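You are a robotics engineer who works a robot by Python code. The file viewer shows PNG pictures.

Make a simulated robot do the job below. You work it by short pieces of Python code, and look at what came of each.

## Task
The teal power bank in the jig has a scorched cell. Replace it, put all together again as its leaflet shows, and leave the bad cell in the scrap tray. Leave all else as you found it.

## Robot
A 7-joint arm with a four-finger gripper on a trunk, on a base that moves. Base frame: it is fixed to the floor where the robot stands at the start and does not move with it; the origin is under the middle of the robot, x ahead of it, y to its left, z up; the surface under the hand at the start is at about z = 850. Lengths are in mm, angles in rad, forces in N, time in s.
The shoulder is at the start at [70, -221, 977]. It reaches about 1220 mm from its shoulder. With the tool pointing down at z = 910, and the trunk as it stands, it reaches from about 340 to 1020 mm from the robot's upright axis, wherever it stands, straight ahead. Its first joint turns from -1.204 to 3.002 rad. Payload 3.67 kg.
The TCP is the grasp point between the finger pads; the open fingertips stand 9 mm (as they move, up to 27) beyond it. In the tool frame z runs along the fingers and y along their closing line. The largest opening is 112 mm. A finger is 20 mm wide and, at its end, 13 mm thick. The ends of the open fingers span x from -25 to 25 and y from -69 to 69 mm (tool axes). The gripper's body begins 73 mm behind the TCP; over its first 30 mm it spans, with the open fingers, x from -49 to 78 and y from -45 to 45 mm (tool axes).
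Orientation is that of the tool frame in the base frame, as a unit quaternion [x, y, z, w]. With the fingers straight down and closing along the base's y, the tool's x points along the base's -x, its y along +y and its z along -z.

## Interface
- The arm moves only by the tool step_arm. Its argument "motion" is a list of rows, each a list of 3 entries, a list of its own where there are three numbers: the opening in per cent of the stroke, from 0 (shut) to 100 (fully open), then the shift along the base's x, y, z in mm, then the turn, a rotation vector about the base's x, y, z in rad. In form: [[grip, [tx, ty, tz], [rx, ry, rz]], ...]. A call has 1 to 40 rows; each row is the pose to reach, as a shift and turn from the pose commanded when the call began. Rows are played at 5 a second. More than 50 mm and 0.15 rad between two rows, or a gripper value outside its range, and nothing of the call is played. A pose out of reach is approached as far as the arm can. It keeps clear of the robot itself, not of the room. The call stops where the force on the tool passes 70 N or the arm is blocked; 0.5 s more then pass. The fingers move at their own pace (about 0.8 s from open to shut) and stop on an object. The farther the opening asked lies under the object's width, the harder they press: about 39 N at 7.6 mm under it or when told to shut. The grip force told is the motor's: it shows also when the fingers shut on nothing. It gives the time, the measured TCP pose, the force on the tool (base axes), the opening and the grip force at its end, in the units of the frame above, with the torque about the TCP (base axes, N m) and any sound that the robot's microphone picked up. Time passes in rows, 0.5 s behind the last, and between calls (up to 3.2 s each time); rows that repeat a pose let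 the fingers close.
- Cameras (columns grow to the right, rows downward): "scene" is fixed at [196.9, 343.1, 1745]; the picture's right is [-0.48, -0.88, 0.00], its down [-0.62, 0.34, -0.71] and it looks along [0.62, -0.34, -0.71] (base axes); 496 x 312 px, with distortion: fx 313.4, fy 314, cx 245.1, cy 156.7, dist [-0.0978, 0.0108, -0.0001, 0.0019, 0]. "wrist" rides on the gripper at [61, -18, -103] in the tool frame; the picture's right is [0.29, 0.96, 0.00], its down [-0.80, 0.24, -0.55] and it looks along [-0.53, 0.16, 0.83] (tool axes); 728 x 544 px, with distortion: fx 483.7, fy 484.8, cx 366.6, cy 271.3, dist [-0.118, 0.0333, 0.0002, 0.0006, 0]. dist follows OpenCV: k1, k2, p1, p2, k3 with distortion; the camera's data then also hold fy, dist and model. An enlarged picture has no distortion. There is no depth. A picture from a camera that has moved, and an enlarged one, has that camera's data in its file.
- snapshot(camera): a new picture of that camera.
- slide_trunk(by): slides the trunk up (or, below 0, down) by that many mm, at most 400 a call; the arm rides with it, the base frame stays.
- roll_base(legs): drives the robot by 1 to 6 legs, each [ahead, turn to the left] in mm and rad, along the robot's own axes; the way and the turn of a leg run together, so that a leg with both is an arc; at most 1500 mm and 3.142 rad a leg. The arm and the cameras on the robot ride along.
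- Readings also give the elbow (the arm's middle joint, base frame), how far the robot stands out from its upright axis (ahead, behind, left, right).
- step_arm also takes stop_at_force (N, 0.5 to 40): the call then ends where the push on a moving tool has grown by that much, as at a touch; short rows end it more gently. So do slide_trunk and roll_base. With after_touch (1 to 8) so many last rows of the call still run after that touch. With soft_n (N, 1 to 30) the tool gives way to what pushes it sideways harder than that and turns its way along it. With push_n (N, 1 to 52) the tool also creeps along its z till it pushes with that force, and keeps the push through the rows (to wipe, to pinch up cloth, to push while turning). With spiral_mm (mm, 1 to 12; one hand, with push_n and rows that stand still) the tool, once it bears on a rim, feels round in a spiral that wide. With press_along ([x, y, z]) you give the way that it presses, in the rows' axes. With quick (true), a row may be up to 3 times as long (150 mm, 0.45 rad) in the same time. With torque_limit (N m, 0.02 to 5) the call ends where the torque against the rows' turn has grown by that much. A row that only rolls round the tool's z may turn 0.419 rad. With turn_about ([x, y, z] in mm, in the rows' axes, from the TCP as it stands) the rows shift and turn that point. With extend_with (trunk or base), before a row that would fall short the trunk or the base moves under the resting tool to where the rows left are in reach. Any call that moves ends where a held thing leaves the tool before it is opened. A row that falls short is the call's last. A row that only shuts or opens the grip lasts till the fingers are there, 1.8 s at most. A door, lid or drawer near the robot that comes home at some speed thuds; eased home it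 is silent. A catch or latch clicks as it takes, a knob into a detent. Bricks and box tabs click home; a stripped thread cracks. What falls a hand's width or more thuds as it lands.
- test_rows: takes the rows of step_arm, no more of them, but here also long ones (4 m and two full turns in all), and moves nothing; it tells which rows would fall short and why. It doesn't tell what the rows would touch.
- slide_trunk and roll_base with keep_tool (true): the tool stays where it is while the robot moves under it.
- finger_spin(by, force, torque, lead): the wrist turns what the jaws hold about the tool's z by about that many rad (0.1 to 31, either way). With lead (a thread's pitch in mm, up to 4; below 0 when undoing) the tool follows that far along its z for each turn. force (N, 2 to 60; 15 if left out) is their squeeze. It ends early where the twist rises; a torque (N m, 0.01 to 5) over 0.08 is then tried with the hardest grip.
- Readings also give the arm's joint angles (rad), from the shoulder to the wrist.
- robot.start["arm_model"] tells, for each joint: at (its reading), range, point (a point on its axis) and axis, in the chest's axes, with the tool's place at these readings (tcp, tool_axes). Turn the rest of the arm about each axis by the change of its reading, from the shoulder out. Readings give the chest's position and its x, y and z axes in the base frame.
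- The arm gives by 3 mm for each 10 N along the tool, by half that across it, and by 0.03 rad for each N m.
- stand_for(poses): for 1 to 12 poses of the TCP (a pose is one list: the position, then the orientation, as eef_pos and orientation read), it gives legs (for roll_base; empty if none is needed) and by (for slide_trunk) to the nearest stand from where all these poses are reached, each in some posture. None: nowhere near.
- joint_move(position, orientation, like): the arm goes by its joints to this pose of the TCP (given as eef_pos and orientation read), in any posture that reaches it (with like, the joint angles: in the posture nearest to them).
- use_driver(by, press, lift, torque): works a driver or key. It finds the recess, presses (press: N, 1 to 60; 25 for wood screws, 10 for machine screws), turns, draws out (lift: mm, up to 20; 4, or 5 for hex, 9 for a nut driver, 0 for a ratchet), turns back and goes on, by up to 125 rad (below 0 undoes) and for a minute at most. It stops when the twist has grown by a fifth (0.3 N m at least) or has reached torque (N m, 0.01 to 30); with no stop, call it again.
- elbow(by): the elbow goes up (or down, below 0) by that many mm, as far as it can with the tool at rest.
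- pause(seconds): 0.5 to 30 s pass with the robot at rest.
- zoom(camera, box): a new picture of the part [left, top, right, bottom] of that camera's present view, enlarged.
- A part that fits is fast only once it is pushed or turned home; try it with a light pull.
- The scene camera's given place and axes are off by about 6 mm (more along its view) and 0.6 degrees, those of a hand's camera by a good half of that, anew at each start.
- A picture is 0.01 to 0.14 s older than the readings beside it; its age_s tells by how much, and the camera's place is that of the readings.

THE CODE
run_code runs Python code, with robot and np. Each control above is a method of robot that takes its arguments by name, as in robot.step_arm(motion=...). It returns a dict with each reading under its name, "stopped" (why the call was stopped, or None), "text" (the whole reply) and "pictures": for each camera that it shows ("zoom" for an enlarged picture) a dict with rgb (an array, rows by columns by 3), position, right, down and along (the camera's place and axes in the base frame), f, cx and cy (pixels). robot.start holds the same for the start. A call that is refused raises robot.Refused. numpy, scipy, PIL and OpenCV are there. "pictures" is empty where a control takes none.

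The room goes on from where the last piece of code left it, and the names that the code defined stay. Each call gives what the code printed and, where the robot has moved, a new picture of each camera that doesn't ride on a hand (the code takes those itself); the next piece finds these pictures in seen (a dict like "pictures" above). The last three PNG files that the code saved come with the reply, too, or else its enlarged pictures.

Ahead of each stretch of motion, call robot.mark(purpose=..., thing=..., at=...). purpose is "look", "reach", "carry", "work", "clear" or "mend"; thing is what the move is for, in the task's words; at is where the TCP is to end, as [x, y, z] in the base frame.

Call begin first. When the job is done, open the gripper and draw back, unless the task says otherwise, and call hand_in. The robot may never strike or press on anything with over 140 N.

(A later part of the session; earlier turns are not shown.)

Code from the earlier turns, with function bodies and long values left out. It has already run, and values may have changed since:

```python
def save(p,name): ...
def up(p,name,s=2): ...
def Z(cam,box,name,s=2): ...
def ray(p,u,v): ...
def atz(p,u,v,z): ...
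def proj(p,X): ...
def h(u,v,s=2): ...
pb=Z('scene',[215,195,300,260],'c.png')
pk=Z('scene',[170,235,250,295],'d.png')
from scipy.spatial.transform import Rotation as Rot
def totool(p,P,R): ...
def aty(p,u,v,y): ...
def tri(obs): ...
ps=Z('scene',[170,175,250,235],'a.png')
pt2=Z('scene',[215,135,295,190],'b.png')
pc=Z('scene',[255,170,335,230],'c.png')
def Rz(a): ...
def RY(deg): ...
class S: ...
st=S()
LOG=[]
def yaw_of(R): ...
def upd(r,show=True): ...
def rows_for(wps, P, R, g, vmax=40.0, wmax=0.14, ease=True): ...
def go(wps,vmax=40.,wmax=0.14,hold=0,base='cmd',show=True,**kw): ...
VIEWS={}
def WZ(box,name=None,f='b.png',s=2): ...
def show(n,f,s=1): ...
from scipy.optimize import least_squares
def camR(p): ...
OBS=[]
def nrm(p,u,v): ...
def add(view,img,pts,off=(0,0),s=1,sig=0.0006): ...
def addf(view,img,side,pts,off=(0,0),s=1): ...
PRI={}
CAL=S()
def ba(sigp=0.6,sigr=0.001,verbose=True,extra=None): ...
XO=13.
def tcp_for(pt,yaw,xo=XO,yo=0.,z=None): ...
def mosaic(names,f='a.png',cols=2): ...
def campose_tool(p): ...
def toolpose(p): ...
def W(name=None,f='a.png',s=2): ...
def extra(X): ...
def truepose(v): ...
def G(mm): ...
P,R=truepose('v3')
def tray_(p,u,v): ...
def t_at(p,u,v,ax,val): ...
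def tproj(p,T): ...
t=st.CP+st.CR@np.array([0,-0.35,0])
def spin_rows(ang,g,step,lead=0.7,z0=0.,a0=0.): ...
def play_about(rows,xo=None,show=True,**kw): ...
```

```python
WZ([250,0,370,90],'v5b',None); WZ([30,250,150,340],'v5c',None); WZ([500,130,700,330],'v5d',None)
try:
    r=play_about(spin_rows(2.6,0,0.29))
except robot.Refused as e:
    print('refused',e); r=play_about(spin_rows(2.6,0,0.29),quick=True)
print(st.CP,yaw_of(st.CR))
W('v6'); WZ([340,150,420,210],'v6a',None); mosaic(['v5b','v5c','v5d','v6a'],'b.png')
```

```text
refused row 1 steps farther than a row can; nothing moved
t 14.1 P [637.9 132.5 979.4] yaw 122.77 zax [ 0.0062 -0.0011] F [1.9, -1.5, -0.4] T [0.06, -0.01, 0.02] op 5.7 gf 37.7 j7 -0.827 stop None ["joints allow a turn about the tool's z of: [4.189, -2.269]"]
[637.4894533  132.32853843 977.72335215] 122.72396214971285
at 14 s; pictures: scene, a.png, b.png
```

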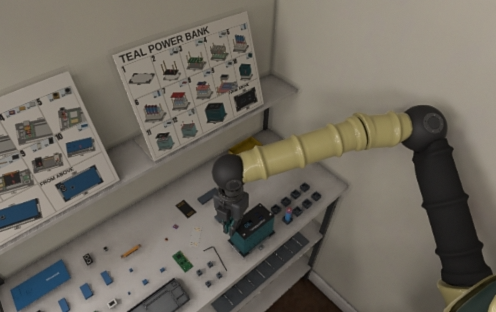

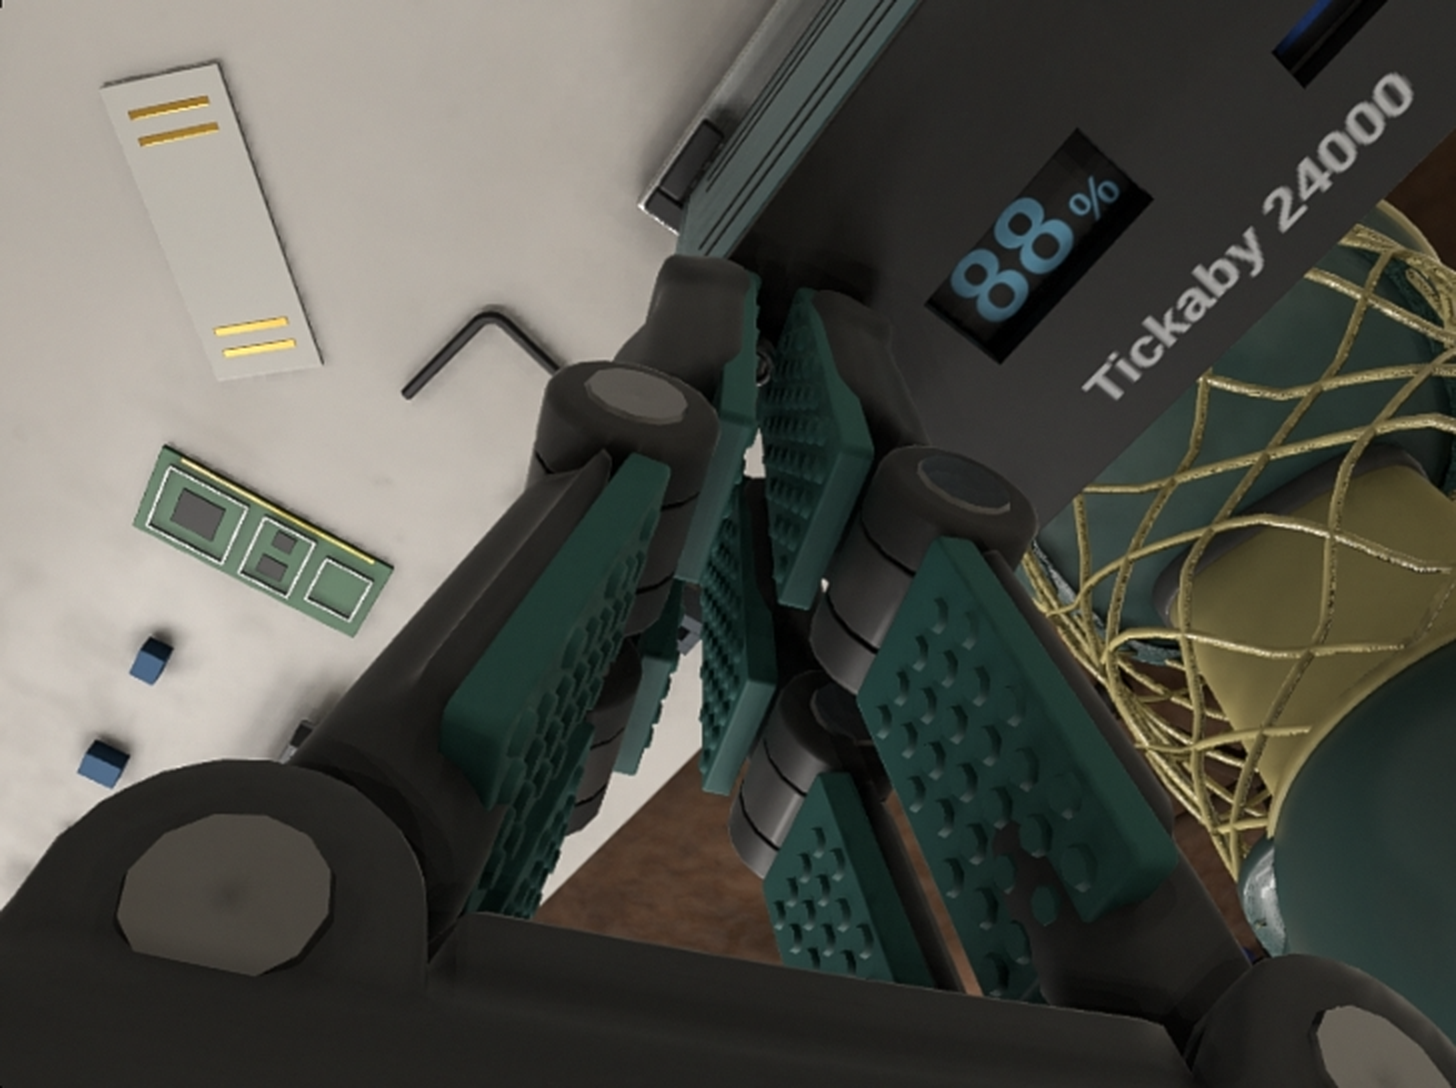

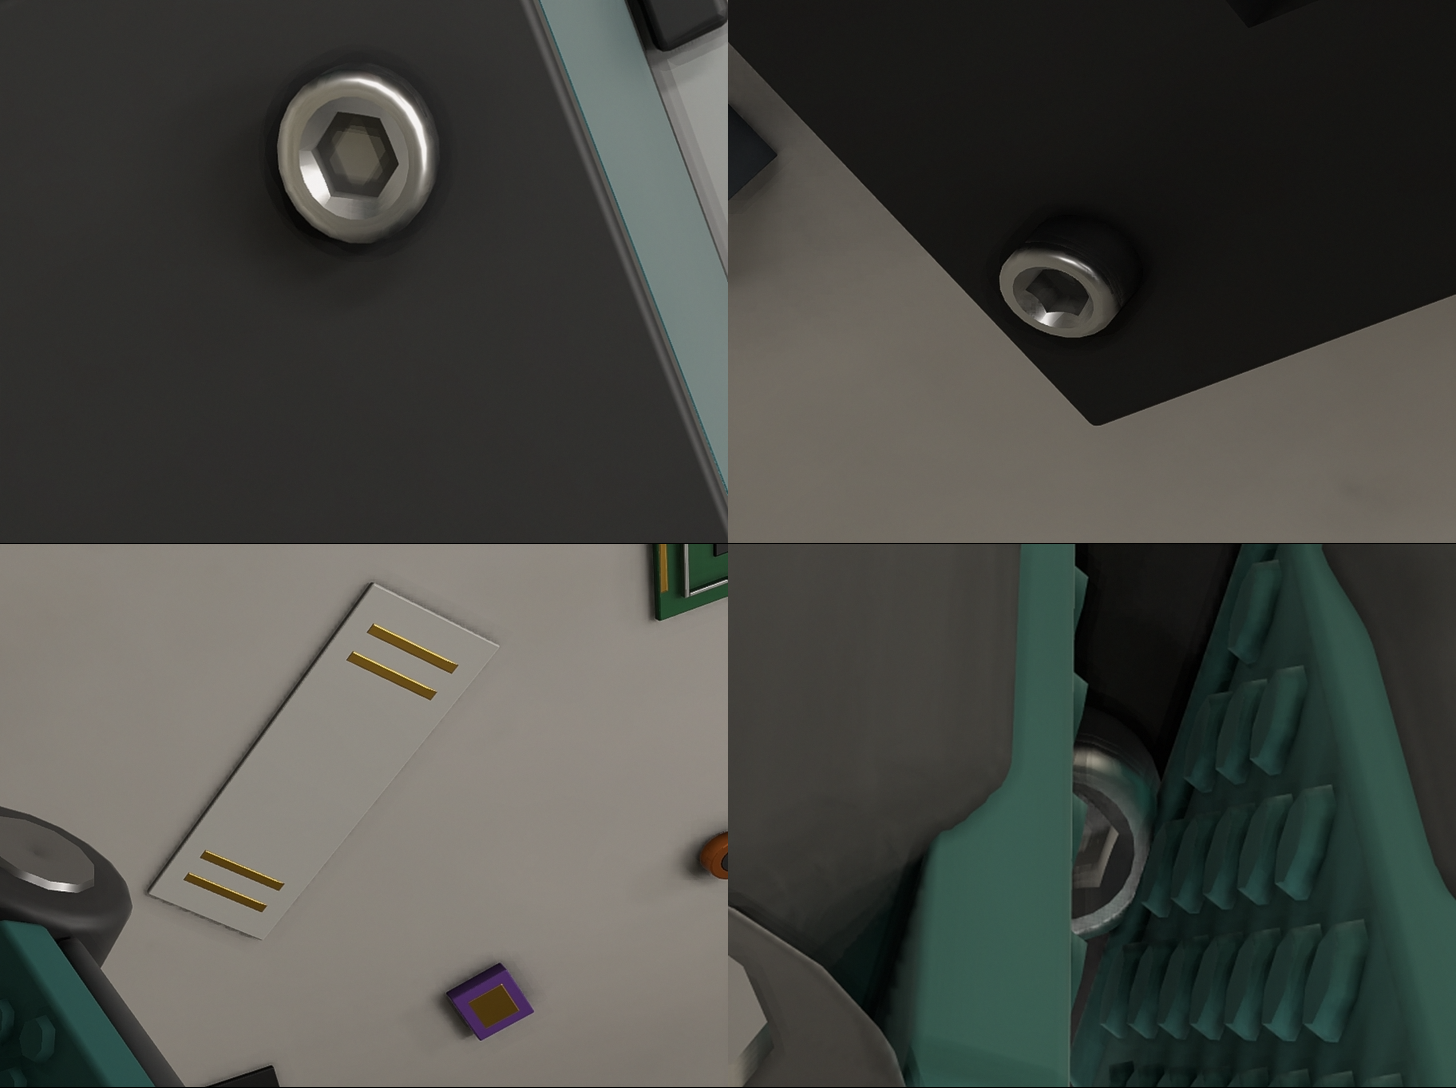

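```python
print(st.r['text'])
pz=Z('scene',[200,215,340,312],'c.png')
for (u,v) in [(728,400),(850,520),(955,620)]: print('floor edge',atz(pz,*h(u,v),0).round(0))
pz2=Z('scene',[255,170,400,260],'b.png')
WZ([315,115,455,225],'v6b',None); WZ([30,10,270,200],'v6c',None); WZ([40,190,220,330],'v6d',None); WZ([440,0,728,215],'v6e',None)
mosaic(['v5a','v6b','v6c','v6d'])
```

```text
clock: 14.1
eef_pos: [637.9, 132.5, 979.4]
orientation: [0.878, -0.479, 0.003, -0.001]
contact_force: [1.9, -1.5, -0.4]
ft_torque: [0.06, -0.01, 0.02]
opening: 5.7
gripper_force: 37.7
joint angles: [2.211, 0.257, 1.258, 1.731, -0.976, -1.375, -0.827]
elbow: [488.3, -320.4, 1272.6]
joints allow a turn about the tool's z of: [4.189, -2.269]
trunk travel left (down, up): [-425.0, 415.0]
robot x, y, heading: [1.6, 2.4, -0.002]
stands out: [710.0, 280.0, 300.0, 398.0]
chest position: [0.3, -0.9, 977.0]
chest axes: [[1.0, 0.0, -0.0003], [0.0, 1.0, 0.0002], [0.0003, -0.0002, 1.0]]
floor edge [ 692. -332.   -0.]
floor edge [ 553. -362.    0.]
floor edge [ 445. -388.    0.]
at 14 s; pictures: c.png, b.png, a.png
```

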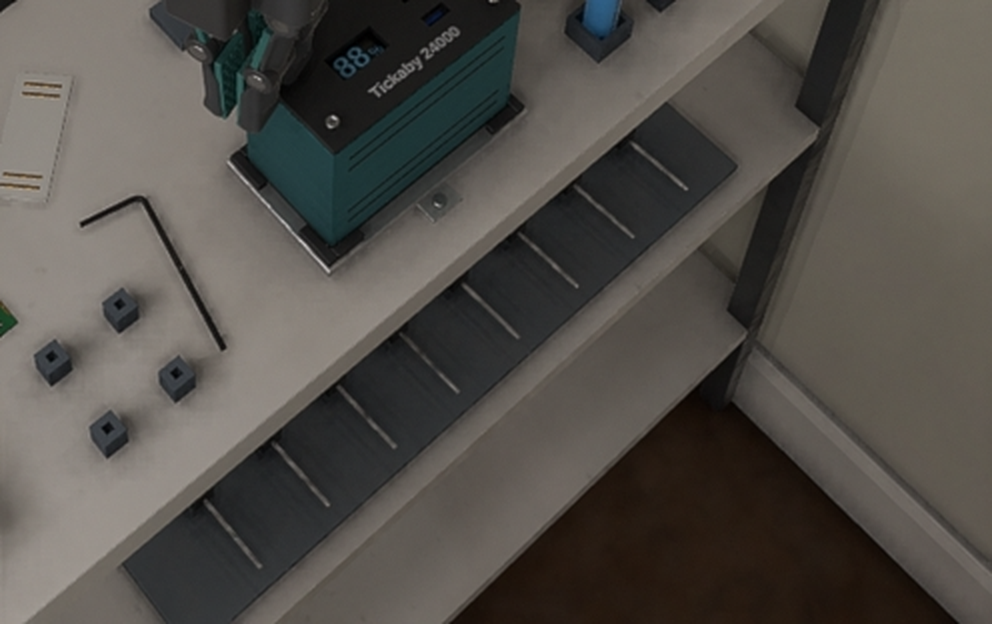

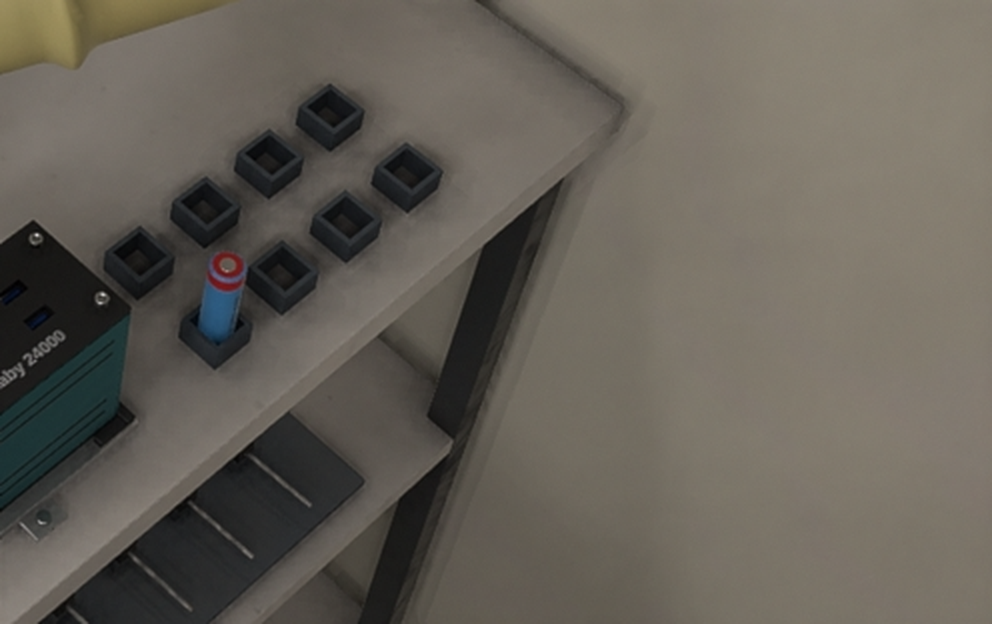

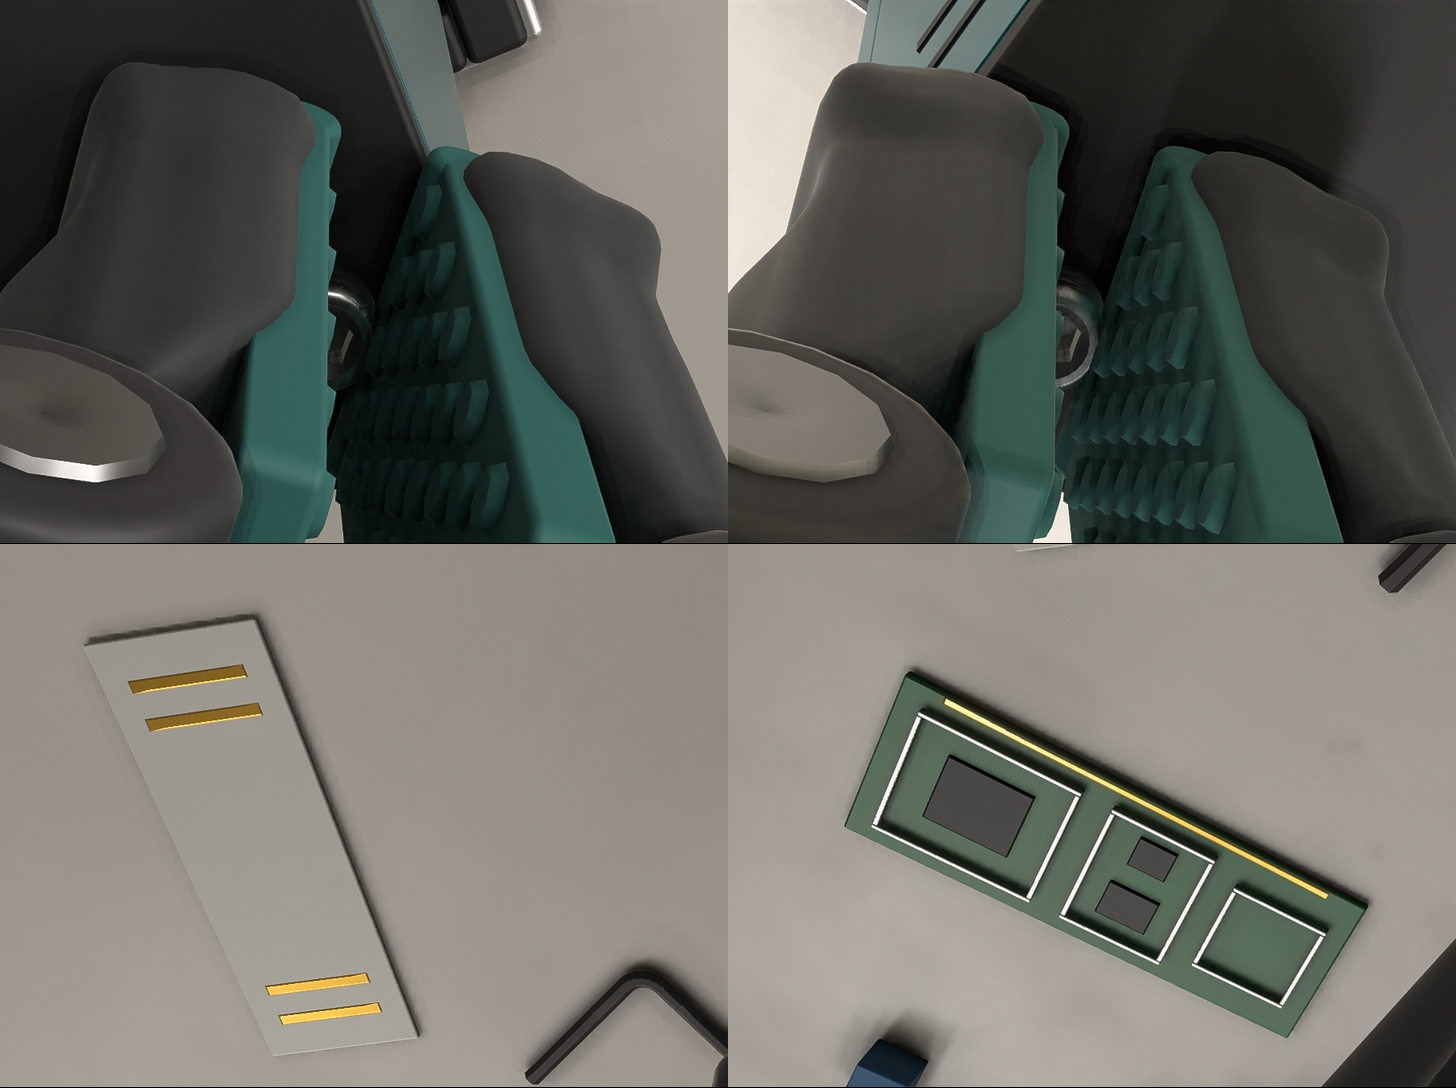

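```python
add('v5','v5b',dict(s2=(353.5,156))); add('v5','v5c',dict(s4=(1058,296),lBR=(1096,427)),(728,0))
add('v5','v5d',dict(wR=(148,892),wB=(261,939),wF=(374,583),wL=(500,646),pur=(494,1006),gBR=(660,619)),(0,544))
add('v6','v6c',dict(wB=(85,645),wR=(254,619),wF=(418,1038),wL=(273,1055)),(0,544))
add('v6','v6d',dict(gBR=(906,677),gBL=(845,826),gFR=(1366,909),gFL=(1288,1037)),(728,544))
add('v0','v0c',dict(wF=(294,763),wL=(349,854),gBR=(445,885),gBL=(563,889)),(0,543))
for k in('wF','wL','gBR','gBL'): PRI[k]=PRI['wR']
ef=ba(sigp=0.5,sigr=0.002,extra=extra)
for v in('v3','v5','v6'):
    P,R=truepose(v); p=VIEWS[v]; print(v,P.round(2),'cmd-true',(p['CP']-P).round(2),'eef-true',(p['P']-P).round(2),'cam-true',(campose_tool(p)[0]-P).round(2), R[:2,2].round(4), round(yaw_of(R),2),'s1 in tool',(R.T@(CAL.pts['s1']-P)).round(2))
X=CAL.pts
sobs=[(ps,(139,315),'kBL'),(ps,(230,254),'kBR'),(ps,(361,383),'kFR'),(ps,(270,449),'kFL'),(ps,(599,483),'p1FL'),(ps,(786,351),'p1FR'),(ps,(731,299),'p1BR'),(ps,(545,427),'p1BL'),(ps,(141,532),'pur'),
(pb,(274,282),'s1'),(pb,(367,376),'s2'),(pb,(617,185),'s3'),(pb,(522,100),'s4'),(pk,(202,159),'gBR'),(pk,(117,221),'gBL'),(pk,(250,387),'gFL'),(pk,(335,320),'gFR'),(pk,(289,121),'wL'),(pk,(383,126),'wF')]
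def scorr(p,x):
    q=dict(p); Rr=Rot.from_rotvec(x[3:]*1e-3).as_matrix(); q['position']=p['position']+x[:3]
    for k in('right','down','along'): q[k]=Rr@p[k]
    return q
def sres(x): return np.r_[np.concatenate([(proj(scorr(p,x),X[k])-h(*uv))/0.7 for p,uv,k in sobs]),x[:3]/6,x[3:]/10]
sol=least_squares(sres,np.zeros(6)); SX=sol.x; print(SX.round(1),np.abs(sol.fun).max().round(1),sol.fun.std().round(2))
def satz(p,u,v,z,s=2): return atz(scorr(p,SX),*h(u,v,s),z)
U=np.array([np.cos(np.radians(12.7)),np.sin(np.radians(12.7)),0]); V=np.array([-U[1],U[0],0])
for (u,v) in [(728,400),(850,520),(955,620)]: x=satz(pz,u,v,0); print('floor edge',x.round(0),(x@U).round(0),(x@V).round(0))
for (u,v) in [(622,107),(480,4)]: x=satz(pz2,u,v,850); print('bench edge',x.round(0),(x@U).round(0),(x@V).round(0))
e=np.array(st.r['elbow']); print('elbow',e@U,e@V)
for l in LOG: print(l['elbow'],l['stands out'],l['joint angles'])
```

```text
mount [1.54 0.22 2.14 0.68 6.03 0.51] sd [0.26 0.27 0.93 1.33 1.21 2.11] rms 0.64 fing 0.54 zt {'v0': (111.8, np.float64(8.47)), 'v1': (61.0, np.float64(24.04)), 'v2': (24.8, np.float64(26.02)), 'v3': (15.1, np.float64(25.41))} [0.1  0.16]
v0 [ 0.07  0.15 -0.    0.09  1.47  2.07]
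v1 [-0.23 -0.21 -0.48  0.82 -0.66  0.73]
v2 [ 0.32 -0.47  0.35  0.44 -0.65 -0.53]
v3 [-0.06  0.12  0.41  0.02 -1.3  -1.13]
v5 [-0.02  0.34 -0.19 -1.81  1.15 -0.91]
v6 [-0.07  0.05 -0.    0.76  0.48 -0.34]
bad []
v3 [644.35 108.88 978.08] cmd-true [-0.61 -0.47 -0.78] eef-true [ 0.65 -0.58  0.22] cam-true [ 0.16  0.69 -0.66] [0.0013 0.0019] -95.15 s1 in tool [12.79 -0.33 23.88]
v5 [656.62 116.18 977.92] cmd-true [-0.44 -0.54 -0.48] eef-true [ 0.48 -0.48  0.98] cam-true [0.02 0.   0.06] [-0.0041 -0.0012] -26.17 s1 in tool [ 1.260e+01 -2.000e-02  2.374e+01]
v6 [637.79 132.81 978.32] cmd-true [-0.3  -0.48 -0.59] eef-true [ 0.11 -0.31  1.08] cam-true [ 0.39  0.63 -0.49] [0.0038 0.    ] 122.81 s1 in tool [13.31 -0.13 24.12]
[-11.   -5.1   1.3  -6.3   5.    4.2] 3.6 1.37
floor edge [ 676. -347.    0.] 583.0 -487.0
floor edge [ 537. -379.    0.] 441.0 -487.0
floor edge [ 429. -405.   -0.] 330.0 -489.0
bench edge [ 656. -360.  850.] 561.0 -495.0
bench edge [ 756. -339.  850.] 663.0 -497.0
elbow 405.91479393411265 -419.912169465743
[283.4, -145.2, 1446.3] [707.0, 280.0, 300.0, 300.0] [2.773, -0.106, 0.599, 1.667, -0.136, -1.115, 0.442]
[284.2, -124.5, 1442.1] [714.0, 280.0, 300.0, 300.0] [2.768, -0.15, 0.531, 1.717, -0.073, -1.03, 2.246]
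[292.7, -121.6, 1439.3] [713.0, 280.0, 300.0, 300.0] [2.752, -0.162, 0.522, 1.745, -0.07, -0.981, 2.241]
[292.9, -118.6, 1435.8] [712.0, 280.0, 300.0, 300.0] [2.752, -0.162, 0.522, 1.747, -0.068, -0.981, 2.241]
[369.2, -212.6, 1403.2] [724.0, 280.0, 300.0, 306.0] [2.578, 0.033, 0.754, 1.705, -0.452, -1.072, 1.346]
[488.3, -320.4, 1272.6] [710.0, 280.0, 300.0, 398.0] [2.211, 0.257, 1.258, 1.731, -0.976, -1.375, -0.827]
at 14 s; pictures: none, as the robot has not moved
```

```python
AM=robot.start['arm_model']; q0=np.array(AM['at']); JP=np.array(AM['point']); JA=np.array(AM['axis']); JA/=np.linalg.norm(JA,axis=1)[:,None]
def fk(q,base=(0,0,0.,978.2)):
    R=Rz(base[2]); t=np.array([base[0],base[1],base[3]]); ps=[];ax=[]
    for i in range(7):
        p=R@JP[i]+t; a=R@JA[i]; ps.append(p); ax.append(a)
        Ri=Rot.from_rotvec(a*(q[i]-q0[i])).as_matrix(); R=Ri@R; t=Ri@(t-p)+p
    return R@np.array(AM['tcp'])+t, R@np.array(AM['tool_axes']).T, np.array(ps),np.array(ax)
def iktrack(q,P,R,base=(0,0,0.,978.2),n=30):
    q=np.array(q,float); Pa,Ra,_,_=fk(q,base); rv=Rot.from_matrix(R@Ra.T).as_rotvec()
    for k in range(1,n+3):
        s=min(1,k/n); Pt=Pa+(P-Pa)*s; Rt=Rot.from_rotvec(rv*s).as_matrix()@Ra
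        p,r,ps,ax=fk(q,base); J=np.vstack([np.cross(ax,p-ps).T,ax.T])
        q+=np.linalg.pinv(J)@np.r_[Pt-p,Rot.from_matrix(Rt@r.T).as_rotvec()]
    return q
q=np.array(LOG[3]['joint angles']); s1=CAL.pts['s1']
for yw in(-26.2,20,45,70,95,122.7):
    q=iktrack(q,tcp_for(s1,yw,z=978),RY(yw)); e=fk(q)[2][3]; print(yw,q.round(2),e.round(0),(e@V).round(0))
for yw in(70,20,-26,-95):
    q=iktrack(q,tcp_for(s1,yw,z=978),RY(yw)); e=fk(q)[2][3]; print(yw,q.round(2),e.round(0),(e@V).round(0))
print(fk(LOG[-1]['joint angles'])[0],fk(LOG[-1]['joint angles'])[2][3])
robot.snapshot(camera='scene'); p=Z('scene',[340,60,496,312],'a.png')
```

```text
-26.2 [ 2.58  0.03  0.75  1.71 -0.46 -1.07  1.35] [ 372. -214. 1403.] -290.0
20 [ 2.45  0.12  0.92  1.69 -0.66 -1.16  0.71] [ 418. -257. 1365.] -343.0
45 [ 2.39  0.16  1.01  1.69 -0.76 -1.21  0.35] [ 439. -275. 1343.] -365.0
70 [ 2.33  0.2   1.1   1.7  -0.84 -1.27 -0.02] [ 457. -290. 1320.] -384.0
95 [ 2.27  0.22  1.17  1.71 -0.91 -1.32 -0.4 ] [ 473. -304. 1298.] -401.0
122.7 [ 2.21  0.25  1.26  1.73 -0.97 -1.37 -0.83] [ 488. -319. 1274.] -418.0
70 [ 2.33  0.2   1.1   1.7  -0.84 -1.27 -0.02] [ 457. -291. 1320.] -384.0
20 [ 2.45  0.13  0.92  1.69 -0.67 -1.16  0.71] [ 418. -257. 1365.] -343.0
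-26 [ 2.57  0.04  0.76  1.71 -0.46 -1.07  1.35] [ 372. -215. 1403.] -292.0
-95 [ 2.75 -0.16  0.52  1.75 -0.08 -0.98  2.24] [ 294. -120. 1438.] -182.0
[637.89811366 131.77879677 981.01484968] [ 486.94914862 -319.92061255 1275.05942924]
at 14 s; pictures: a.png
```

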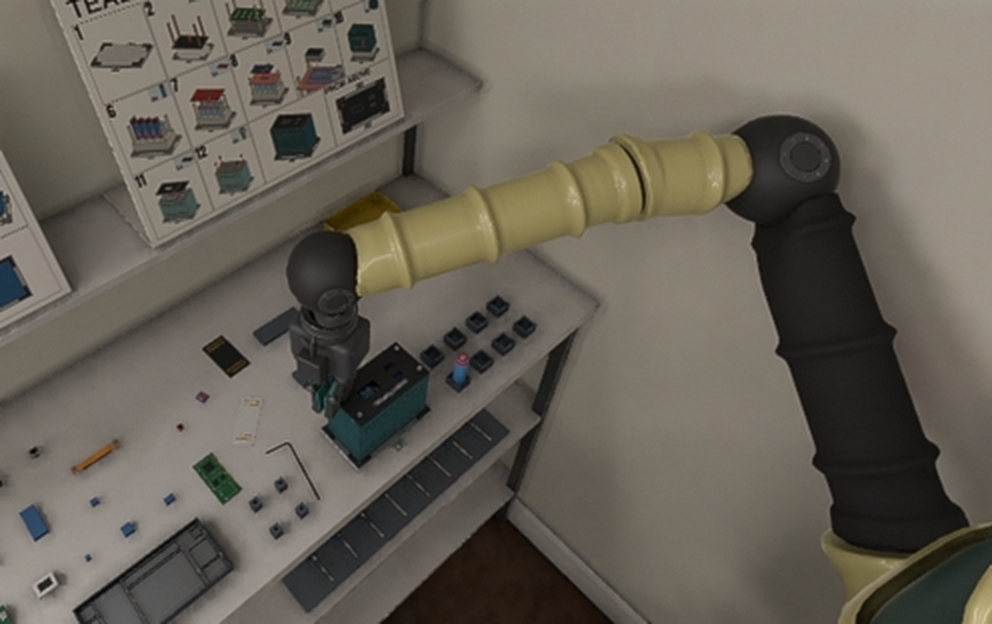

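```python
q=iktrack(LOG[0]['joint angles'],LOG[1]['eef_pos'],RY(-95)); print(q.round(2),fk(q)[2][3].round(0),LOG[1]['joint angles'])
q=iktrack(robot.start['joint angles'],np.array([640,122,1045.]),RY(12.3)); print(q.round(2),fk(q)[2][3].round(0),LOG[0]['joint angles'])
def swivel(q,base,j1):
    q=np.array(q,float); P,R,_,_=fk(q,base)
    for it in range(200):
        p,r,ps,ax=fk(q,base); J=np.vstack([np.cross(ax,p-ps).T,ax.T]); n=np.linalg.svd(J)[2][-1]
        q+=np.linalg.pinv(J)@np.r_[P-p,Rot.from_matrix(R@r.T).as_rotvec()]+n*np.clip((j1-q[0])/n[0],-.05,.05)
    return q
def rebase(q,b0,b1):
    P,R,_,_=fk(q,b0)
    for k in range(1,11): q=iktrack(q,P,R,tuple(np.array(b0)+(np.array(b1)-np.array(b0))*k/10),n=2)
    return q
B0=(0,0,0,978.2)
for B in [B0,(0,0,0.3,978.2),(0,0,0.6,978.2),(0,0,0,800),(0,0,0,1200),(-150,0,0,978.2),(0,200,0,978.2)]:
    for s in('s1','s3'):
        q=iktrack(LOG[3]['joint angles'],tcp_for(CAL.pts[s],-95,z=978),RY(-95)); q=rebase(q,B0,B); q=swivel(q,B,2.75)
        out=[]; qs=q.round(2)
        for yw in(-95,-50,-5,40,85,130):
            q=iktrack(q,tcp_for(CAL.pts[s],yw,z=978),RY(yw),B,n=10); out.append(int(fk(q,B)[2][3]@V))
        print(B,s,qs,out)
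```

```text
[ 2.91 -0.49  0.22  1.72  0.46 -1.1   1.8 ] [ 209.   33. 1412.] [2.768, -0.15, 0.531, 1.717, -0.073, -1.03, 2.246]
[ 2.77 -0.1   0.6   1.67 -0.14 -1.11  0.45] [ 285. -148. 1448.] [2.773, -0.106, 0.599, 1.667, -0.136, -1.115, 0.442]
(0, 0, 0, 978.2) s1 [ 2.75 -0.16  0.52  1.75 -0.07 -0.98  2.24] [-181, -257, -317, -361, -395, -423]
(0, 0, 0, 978.2) s3 [ 2.75  0.1   0.54  1.92 -0.35 -0.96  2.34] [-314, -389, -442, -478, -504, -526]
(0, 0, 0.3, 978.2) s1 [ 2.75  0.2   0.45  1.92 -0.42 -0.98  2.56] [-286, -352, -394, -420, -438, -455]
(0, 0, 0.3, 978.2) s3 [ 2.75  0.59  0.56  2.08 -0.78 -1.14  2.76] [-470, -509, -527, -537, -546, -556]
(0, 0, 0.6, 978.2) s1 [ 2.75 -0.55 -0.57  2.08  0.75 -1.11  1.44] [129, 56, -27, -114, -202, -289]
(0, 0, 0.6, 978.2) s3 [ 2.75 -0.51 -0.74  2.21  0.73 -1.09  1.21] [109, 31, -58, -153, -252, -352]
(0, 0, 0, 800) s1 [ 2.75  0.03  0.74  1.53 -0.29 -1.35  2.42] [-272, -327, -361, -383, -399, -414]
(0, 0, 0, 800) s3 [ 2.75  0.28  0.8   1.69 -0.48 -1.38  2.48] [-396, -444, -472, -489, -502, -513]
(0, 0, 0, 1200) s1 [ 2.66 -0.9  -0.01  1.85  1.04 -0.94  1.38] [125, 75, 18, -42, -104, -170]
(0, 0, 0, 1200) s3 [ 2.63 -0.66  0.01  2.02  0.92 -0.74  1.26] [31, -36, -102, -163, -226, -295]
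(-150, 0, 0, 978.2) s1 [ 2.58 -0.52  0.    1.35  0.47 -1.2   1.77] [-3, -59, -113, -163, -213, -263]
(-150, 0, 0, 978.2) s3 [ 2.65 -0.41 -0.02  1.54  0.41 -1.11  1.65] [-55, -124, -190, -251, -309, -363]
(0, 200, 0, 978.2) s1 [ 2.75  0.22  0.46  1.93 -0.44 -0.98  2.28] [-183, -255, -305, -338, -363, -385]
(0, 200, 0, 978.2) s3 [ 2.75  0.54  0.49  2.01 -0.73 -1.12  2.37] [-327, -377, -406, -426, -442, -458]
at 14 s; pictures: none, as the robot has not moved
```

```python
LO=np.array(AM['range'])[:,0]+0.25; HI=np.array(AM['range'])[:,1]-0.2
def ikc(q,P,R,base,n=20,track=None):
    q=np.array(q,float); Pa,Ra,_,_=fk(q,base); rv=Rot.from_matrix(R@Ra.T).as_rotvec()
    for k in range(1,n+3):
        s=min(1,k/n); Pt=Pa+(P-Pa)*s; Rt=Rot.from_rotvec(rv*s).as_matrix()@Ra
        p,r,ps,ax=fk(q,base); J=np.vstack([np.cross(ax,p-ps).T,ax.T]); e=np.r_[Pt-p,Rot.from_matrix(Rt@r.T).as_rotvec()]
        d=np.linalg.pinv(J)@e; nl=np.linalg.svd(J)[2][-1]
        viol=np.maximum(q+d-HI,0)+np.minimum(q+d-LO,0)
        if np.any(viol!=0):
            i=np.argmax(np.abs(viol))
            if abs(nl[i])>0.05: d+=nl*np.clip(-viol[i]/nl[i],-0.3,0.3)
        q+=d
        if track is not None: track.append(fk(q,base)[2][3])
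    return q
print(ikc(LOG[0]['joint angles'],np.array(LOG[1]['eef_pos']),RY(-95),B0).round(2))
for B in [B0,(0,0,0,1100),(0,0,0,1200),(0,0,0,1300),(0,0,0,1380)]:
    for s in('s1','s2','s4','s3'):
        q=np.array(LOG[3]['joint angles']); 
        for k in range(1,6): q=ikc(q,tcp_for(CAL.pts['s1'],-95,z=978),RY(-95),(0,0,0,978.2+(B[3]-978.2)*k/5),n=2)
        q=ikc(q,tcp_for(CAL.pts[s],-95,z=978),RY(-95),B); 
        q1=q.copy()
        while True:
            q2=swivel(q,B,q[0]+0.02)
            if q2[0]>2.76 or q2[1]<-0.15 or q2[0]<q[0]+0.01: break
            q=q2
        for qq in(q1,q):
            out=[]; q=qq.copy()
            for yw in(-95,-50,-5,40,85,130):
                q=ikc(q,tcp_for(CAL.pts[s],yw,z=978),RY(yw),B,n=6); out.append(int(fk(q,B)[2][3]@V))
            print(B[3],s,qq.round(2),out)
```

```text
[ 2.77 -0.15  0.53  1.72 -0.08 -1.03  2.24]
978.2 s1 [ 2.74 -0.15  0.53  1.75 -0.09 -0.98  2.26] [-186, -262, -321, -364, -397, -424]
978.2 s1 [ 2.74 -0.15  0.53  1.75 -0.09 -0.98  2.26] [-186, -262, -321, -364, -397, -424]
978.2 s2 [ 2.77 -0.06  0.62  1.86 -0.2  -0.95  2.38] [-225, -301, -358, -396, -424, -447]
978.2 s2 [ 2.77 -0.06  0.62  1.86 -0.2  -0.95  2.38] [-225, -301, -358, -396, -424, -447]
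978.2 s4 [ 2.74 -0.03  0.43  1.81 -0.16 -0.96  2.16] [-250, -330, -391, -436, -470, -499]
978.2 s4 [ 2.74 -0.03  0.43  1.81 -0.16 -0.96  2.16] [-250, -330, -391, -436, -470, -499]
978.2 s3 [ 2.77  0.07  0.52  1.92 -0.3  -0.95  2.3 ] [-299, -377, -433, -472, -500, -524]
978.2 s3 [ 2.77  0.07  0.52  1.92 -0.3  -0.95  2.3 ] [-299, -377, -433, -472, -500, -524]
1100 s1 [ 2.58 -0.15  0.55  1.83 -0.24 -0.78  2.38] [-201, -273, -329, -369, -399, -425]
1100 s1 [ 2.58 -0.15  0.55  1.83 -0.24 -0.78  2.38] [-201, -273, -329, -369, -399, -425]
1100 s2 [ 2.64 -0.14  0.57  1.93 -0.24 -0.73  2.4 ] [-200, -275, -335, -378, -410, -436]
1100 s2 [ 2.64 -0.14  0.57  1.93 -0.24 -0.73  2.4 ] [-200, -275, -335, -378, -410, -436]
1100 s4 [ 2.58 -0.02  0.45  1.89 -0.31 -0.76  2.28] [-270, -345, -402, -444, -474, -501]
1100 s4 [ 2.62 -0.12  0.37  1.89 -0.13 -0.74  2.13] [-222, -299, -365, -416, -455, -488]
1100 s3 [ 2.64 -0.01  0.45  2.   -0.31 -0.71  2.3 ] [-270, -348, -410, -454, -487, -514]
1100 s3 [ 2.68 -0.1   0.38  2.   -0.13 -0.69  2.14] [-223, -302, -372, -426, -467, -501]
1200 s1 [ 2.42 -0.15  0.56  1.85 -0.44 -0.64  2.54] [-215, -282, -334, -368, -393, -416]
1200 s1 [ 2.42 -0.15  0.56  1.85 -0.44 -0.64  2.54] [-215, -282, -334, -368, -393, -416]
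1200 s2 [ 2.47 -0.15  0.57  1.96 -0.44 -0.58  2.58] [-210, -280, -336, -373, -400, -424]
1200 s2 [ 2.47 -0.15  0.57  1.96 -0.44 -0.58  2.58] [-210, -280, -336, -373, -400, -424]
1200 s4 [ 2.42 -0.01  0.46  1.91 -0.5  -0.63  2.44] [-288, -357, -410, -445, -471, -494]
1200 s4 [ 2.46 -0.1   0.38  1.91 -0.29 -0.58  2.27] [-242, -312, -373, -418, -453, -481]
1200 s3 [ 2.48 -0.02  0.45  2.02 -0.5  -0.56  2.47] [-283, -355, -412, -451, -478, -502]
1200 s3 [ 2.52 -0.11  0.38  2.02 -0.28 -0.52  2.28] [-236, -307, -372, -422, -458, -489]
1300 s1 [ 2.24 -0.15  0.55  1.83 -0.68 -0.56  2.73] [-228, -291, -335, -362, -381, -399]
1300 s1 [ 2.24 -0.15  0.55  1.83 -0.68 -0.56  2.73] [-228, -291, -335, -362, -381, -399]
1300 s2 [ 2.28 -0.15  0.56  1.93 -0.74 -0.5   2.82] [-225, -292, -338, -366, -384, -402]
1300 s2 [ 2.28 -0.15  0.56  1.93 -0.74 -0.5   2.82] [-225, -292, -338, -366, -384, -402]
1300 s4 [ 2.24 -0.01  0.46  1.89 -0.74 -0.53  2.63] [-305, -369, -412, -439, -458, -477]
1300 s4 [ 2.3  -0.15  0.34  1.89 -0.37 -0.45  2.33] [-232, -296, -355, -398, -430, -457]
1300 s3 [ 2.29 -0.03  0.44  2.   -0.75 -0.45  2.68] [-291, -360, -409, -439, -459, -479]
1300 s3 [ 2.33 -0.12  0.37  2.   -0.49 -0.39  2.46] [-243, -309, -369, -411, -441, -465]
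1380 s1 [ 2.09 -0.15  0.54  1.78 -0.89 -0.52  2.89] [-237, -296, -331, -351, -365, -379]
1380 s1 [ 2.09 -0.15  0.54  1.78 -0.89 -0.52  2.89] [-237, -296, -331, -351, -365, -379]
1380 s2 [ 2.14 -0.18  0.52  1.89 -0.96 -0.43  3.  ] [-221, -282, -323, -345, -359, -373]
1380 s2 [ 2.14 -0.18  0.52  1.89 -0.96 -0.43  3.  ] [-221, -282, -323, -345, -359, -373]
1380 s4 [ 2.12 -0.04  0.42  1.84 -0.85 -0.45  2.72] [-296, -358, -398, -420, -437, -453]
1380 s4 [ 2.16 -0.14  0.34  1.84 -0.58 -0.38  2.51] [-245, -307, -360, -395, -419, -440]
1380 s3 [ 2.16 -0.09  0.38  1.95 -0.86 -0.36  2.78] [-272, -339, -386, -412, -429, -445]
1380 s3 [ 2.18 -0.14  0.34  1.95 -0.7  -0.31  2.65] [-245, -310, -365, -398, -420, -438]
at 14 s; pictures: none, as the robot has not moved
```

```python
for n,(u,v,z) in dict(trayFL=(322,265,870),trayFR=(575,128,870),trayL=(208,152,870),H1=(558,297,862),H2=(665,228,862),Hm=(612,272,858)).items():
    x=satz(pt2,u,v,z); print(n,x.round(1),(x@U).round(0),(x@V).round(0))
psc=robot.snapshot(camera='scene')['pictures']['scene']
p=Z('scene',[200,90,300,160],'a.png'); pt3=p
def evalstand(B,verbose=False):
    q=np.array(LOG[3]['joint angles']); P=tcp_for(CAL.pts['s1'],-95,z=978)
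    for k in range(1,9): q=ikc(q,P,RY(-95),tuple(np.array(B0)+(np.array(B)-np.array(B0))*k/8),n=1)
    res=[]
    for s in('s1','s2','s4','s3'):
        for yw in(-95,20,130,20,-95):
            q=ikc(q,tcp_for(CAL.pts[s],yw,z=978),RY(yw),B,n=5)
            if yw==130: res.append(int(fk(q,B)[2][3]@V))
    j7=q[6]
    q=ikc(q,np.array([636,-70,930.]),RY(-77),B,n=5); res.append(int(fk(q,B)[2][3]@V))
    q=ikc(q,np.array([990,-90,910.]),RY(-77),B,n=15); res.append(int(fk(q,B)[2][3]@V))
    return res,round(j7,2),q.round(2),np.linalg.norm(fk(q,B)[0]-[990,-90,910]).round(1)
for u,v,hd in [(-150,0,0),(-200,0,0),(0,150,0),(0,250,0),(0,250,-0.3),(50,350,-0.3),(50,350,-0.6),(0,150,-0.3),(0,0,-0.3),(0,0,-0.6),(100,400,-0.6),(0,300,-0.6)]:
    c=u*U+v*V; print(u,v,hd,evalstand((c[0],c[1],hd,978.2)))
```

```text
trayFL [954. -57. 870.] 918.0 -265.0
trayFR [ 973.  -169.7  870. ] 912.0 -379.0
trayL [1023.2  -47.1  870. ] 988.0 -271.0
H1 [ 909.1 -125.8  862. ] 859.0 -323.0
H2 [ 920.9 -176.4  862. ] 860.0 -375.0
Hm [ 914.1 -150.8  858. ] 859.0 -348.0
-150 0 0 ([-358, -389, -440, -470, -428, -354], np.float64(2.44), array([ 1.93,  0.08,  0.81,  0.64, -0.68, -1.44,  1.71]), np.float64(117.2))
-200 0 0 ([-323, -360, -405, -441, -419, 239], np.float64(2.41), array([ -28.16,   30.24,  220.31,   28.66, -268.6 ,  -16.91,   79.43]), np.float64(1193.2))
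0 150 0 ([-376, -404, -446, -467, -397, -280], np.float64(2.39), array([ 1.99,  0.23,  0.68,  0.69, -0.71, -1.46,  1.56]), np.float64(0.0))
0 250 0 ([-327, -356, -384, -404, -344, -189], np.float64(2.27), array([ 1.88,  0.24,  0.67,  0.42, -0.71, -1.56,  1.37]), np.float64(0.0))
0 250 -0.3 ([-298, -325, -349, -373, -287, -334], np.float64(2.12), array([ 2.46,  0.52,  0.86,  2.15, -0.61, -0.86,  1.97]), np.float64(561.4))
50 350 -0.3 ([-257, -279, -295, -314, -235, -143], np.float64(2.02), array([ 1.92,  0.09,  0.75,  0.57, -0.66, -1.48,  1.33]), np.float64(71.4))
50 350 -0.6 ([-218, -244, -253, -277, -199, 222], np.float64(1.94), array([ 1.36, -0.9 ,  0.83, -1.28, -0.83, -2.25,  0.74]), np.float64(367.9))
0 150 -0.3 ([-352, -378, -416, -441, -358, -236], np.float64(2.28), array([ 1.83, -0.14,  1.02,  0.38, -0.9 , -1.6 ,  1.5 ]), np.float64(38.1))
0 0 -0.3 ([-418, -439, -498, -520, -518, -272], np.float64(2.69), array([ 1.76, -0.36,  1.31,  0.17, -1.21, -1.69,  1.57]), np.float64(8.0))
0 0 -0.6 ([-372, -384, -443, -481, -483, -218], np.float64(2.58), array([ 2.83,  6.01,  0.77, 14.88, -1.82, -0.49,  9.92]), np.float64(497.8))
100 400 -0.6 ([-202, -224, -231, -250, -172, 692], np.float64(1.89), array([ 13.81,  -8.74,   8.73, -35.52,   7.2 , -11.61,  14.2 ]), np.float64(1643.7))
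0 300 -0.6 ([-238, -267, -275, -304, -260, -284], np.float64(2.09), array([ 1.93,  0.13,  1.32,  1.27, -1.05, -1.41,  1.81]), np.float64(303.7))
at 14 s; pictures: a.png
```

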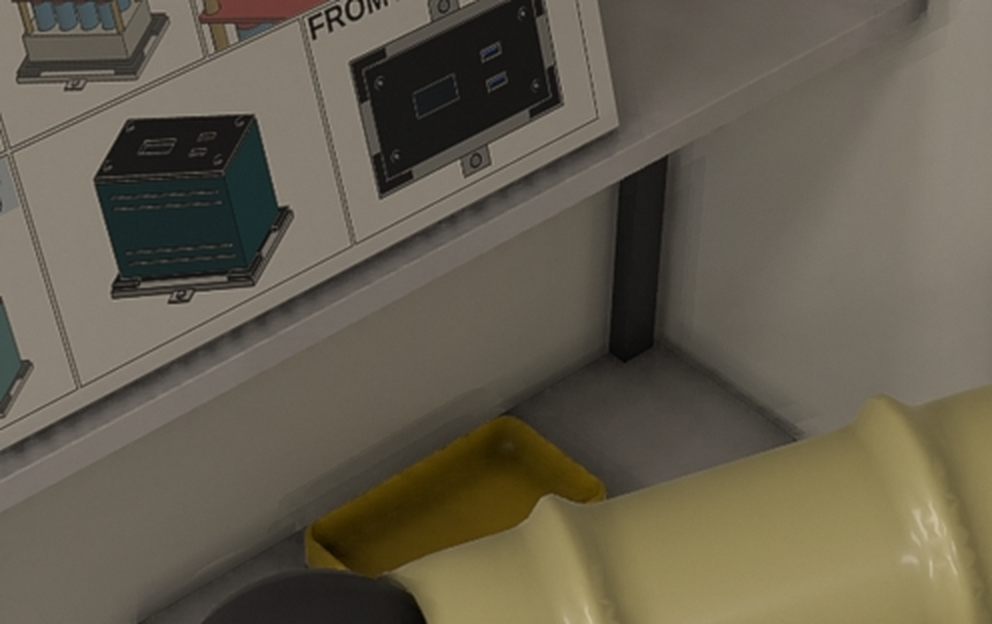

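```python
def uv(x): return np.array([x@U,x@V,x[2]]).round(1)
def XY(u,v,z): return u*U+v*V+np.array([0,0,z])
print('post base',uv(satz(pt3,628,362,850)),uv(satz(pt3,655,345,850)),'back edge',uv(satz(pt3,140,620,850)))
for n,(u,v) in dict(tBL=(310,527),tBR=(505,416),tFR=(604,490)).items(): print(n,uv(satz(pt3,u,v,870)))
pq=Z('scene',[230,50,330,130],'a.png')
def sat_v(p,u,v,vv,s=2):
    o,d=ray(scorr(p,SX),*h(u,v,s)); return o+d*(vv-o@V)/(d@V)
pq2=Z('scene',[60,110,220,220],'b.png')
```

```text
post base [ 993.1 -474.   850. ] [ 993.8 -493.3  850. ] back edge [1005.4 -182.8  850. ]
tBL [ 986.3 -266.5  870. ]
tBR [ 985.8 -385.1  870. ]
tFR [ 917.4 -385.7  870. ]
at 14 s; pictures: a.png, b.png
```

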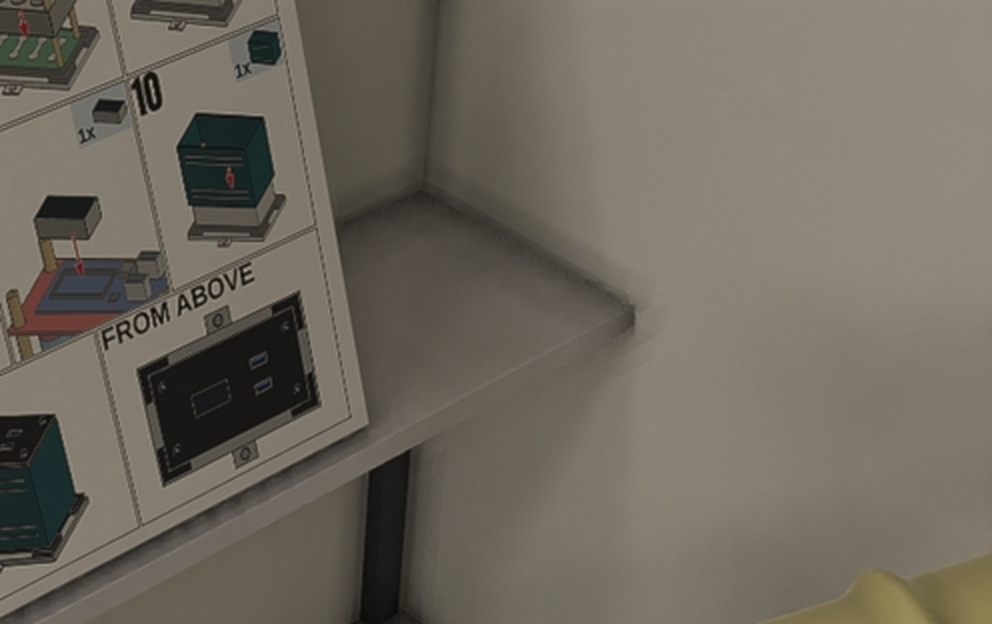

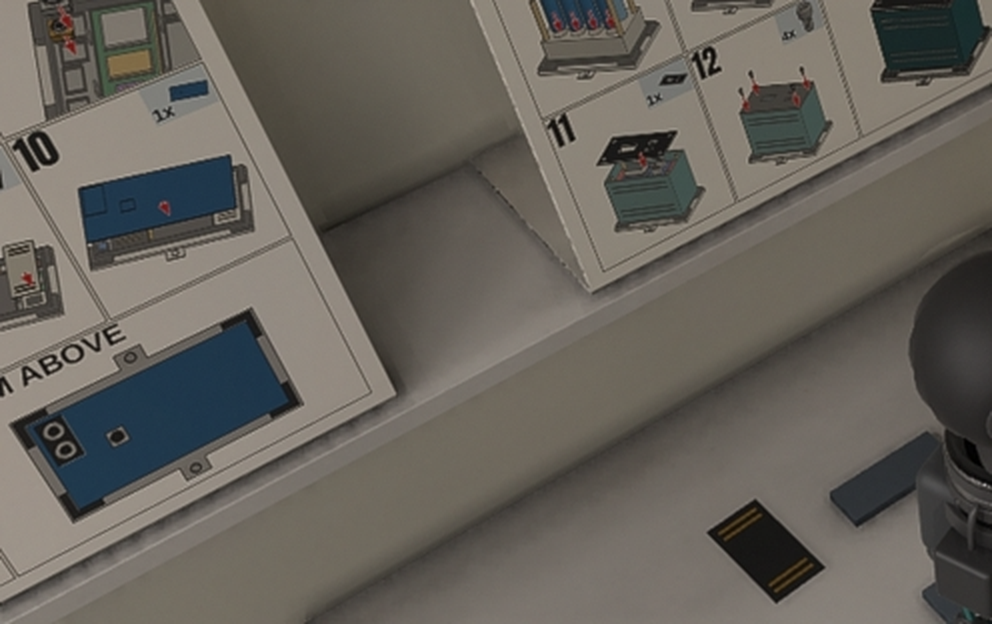

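```python
for n,(u,v) in dict(front_top=(633,308),front_bot=(633,332),back=(425,192)).items(): print(n,uv(sat_v(pq,u,v,-497)))
for k in('s1','s2','s3','s4','p1FL','p1BL','p1FR','p1BR','p2FL','p2FR','p2BR','kFR','kBR','wR','spare','ha','hb','hc','hd'): print(k,uv(CAL.pts[k]))
print('chip',uv(satz(ps,707,209,852)))
for n,(u,v) in dict(c1=(296,392),c2=(400,314),c3=(498,240),c4=(593,168),f2=(519,416),f3=(617,336),f4=(712,260),f1=(415,500)).items():
    print(n,uv(satz(pc,u,v,870)))
print(uv(satz(pc,434,405,915)))
```

```text
front_top [ 861.3 -497.  1119.9]
front_bot [ 859.2 -497.  1107.6]
back [1002.2 -497.  1118.6]
s1 [656.2 -23.1 954.2]
s2 [612.2 -23.1 954.2]
s3 [ 612.4 -128.8  954.2]
s4 [ 656.3 -128.9  954.3]
p1FL [743.7 -31.  856.3]
p1BL [773.6 -31.1 857.7]
p1FR [ 744.8 -110.3  857.2]
p1BR [ 774.  -110.5  857.3]
p2FL [841.1 -30.7 858.3]
p2FR [ 838.8 -106.8  863.6]
p2BR [ 873.2 -110.4  858. ]
kFR [830.9   1.9 850.6]
kBR [905.2   6.1 850. ]
wR [769.3  23.5 850.7]
spare [ 605.  -208.2  916. ]
ha [643.3  82.9 866. ]
hb [642.8 122.4 866. ]
hc [599.1  82.6 866. ]
hd [599.  122.1 866. ]
chip [ 811.7 -130.6  852. ]
c1 [ 656.6 -206.1  870. ]
c2 [ 656.5 -255.4  870. ]
c3 [ 656.5 -304.1  870. ]
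c4 [ 656.6 -353.3  870. ]
f2 [ 602.1 -255.1  870. ]
f3 [ 602.6 -304.3  870. ]
f4 [ 602.7 -353.6  870. ]
f1 [ 601.7 -205.4  870. ]
[ 604.4 -210.   915. ]
at 14 s; pictures: none, as the robot has not moved
```

```python
def base_now():
    c=st.r['chest position']; return (c[0],c[1],0.,c[2])
def predict(rows,about=None,q=None,P=None,R=None):
    q=np.array(st.r['joint angles'] if q is None else q,float); B=base_now()
    P0_,R0_,_,_=fk(q,B); v=np.zeros(3) if about is None else np.array(about); tr=[]; wr=[]
    for g,t,a in rows:
        Rn=Rot.from_rotvec(a).as_matrix(); q=ikc(q,P0_+v+np.array(t)-Rn@v,Rn@R0_,B,n=2); f=fk(q,B); tr.append(f[2][3]); wr.append(f[2][5])
    tr=np.array(tr); wr=np.array(wr)
    return dict(q=q,ev=float((tr@V).min()),wu=float((wr@U).max()),wv=float((wr@V).min()),e=tr[-1])
def prof(total,vmax):
    n=2
    while True:
        w=np.minimum(1,np.minimum(np.arange(n)+0.9,n-np.arange(n)-0.1)/1.9)
        if abs(total)*w.max()/w.sum()<=vmax: return np.cumsum(w)/w.sum()
        n+=1
GO=G(14)
def ret_rows(ang,dz,a0=0.,z0=0.,vmax=0.42):
    return [[GO,[0,0,z0],[0,0,a0]]]+[[GO,[0,0,z0+dz*s],[0,0,a0+ang*s]] for s in prof(ang,vmax)]
def pow_rows(ang,dz,a0=0.,z0=0.,vmax=0.36,g=0):
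    return [[GO,[0,0,z0],[0,0,a0]],[g,[0,0,z0],[0,0,a0]]]+[[g,[0,0,z0+dz*s],[0,0,a0+ang*s]] for s in prof(ang,vmax)]
ang=np.radians(-95-yaw_of(st.CR))
rows=ret_rows(ang,977.6-st.CP[2])
print(predict(rows,st.CR@[XO,0,0]))
TURN={'s1':3.8-0.15}
r=play_about(rows,quick=True); print(st.r['elbow'],st.CP)
W('v7',None); WZ([315,115,455,225],'v7a',None); WZ([170,135,290,225],'v7b',None); WZ([250,370,400,480],'v7c',None); mosaic(['v7a','v7b','v7c','v3a'])
```

```text
{'q': array([ 2.74373878, -0.14447499,  0.53598203,  1.74639191, -0.09430209,
       -0.98498632,  2.25781832]), 'ev': -420.09146584891477, 'wu': 669.4565032547516, 'wv': -38.53040546443009, 'e': array([ 297.3559369 , -128.9055201 , 1436.90732662])}
t 17.2 P [644.6 109.2 979.5] yaw -95.27 zax [-0.004   0.0044] F [0.3, 0.1, 0.3] T [0.02, 0.01, 0.0] op 14.0 gf 0.1 j7 2.243 stop None ["joints allow a turn about the tool's z of: [0.524, -6.109]"]
[293.9, -119.5, 1439.1] [643.38412736 108.44130535 977.6       ]
at 17 s; pictures: scene, a.png
```

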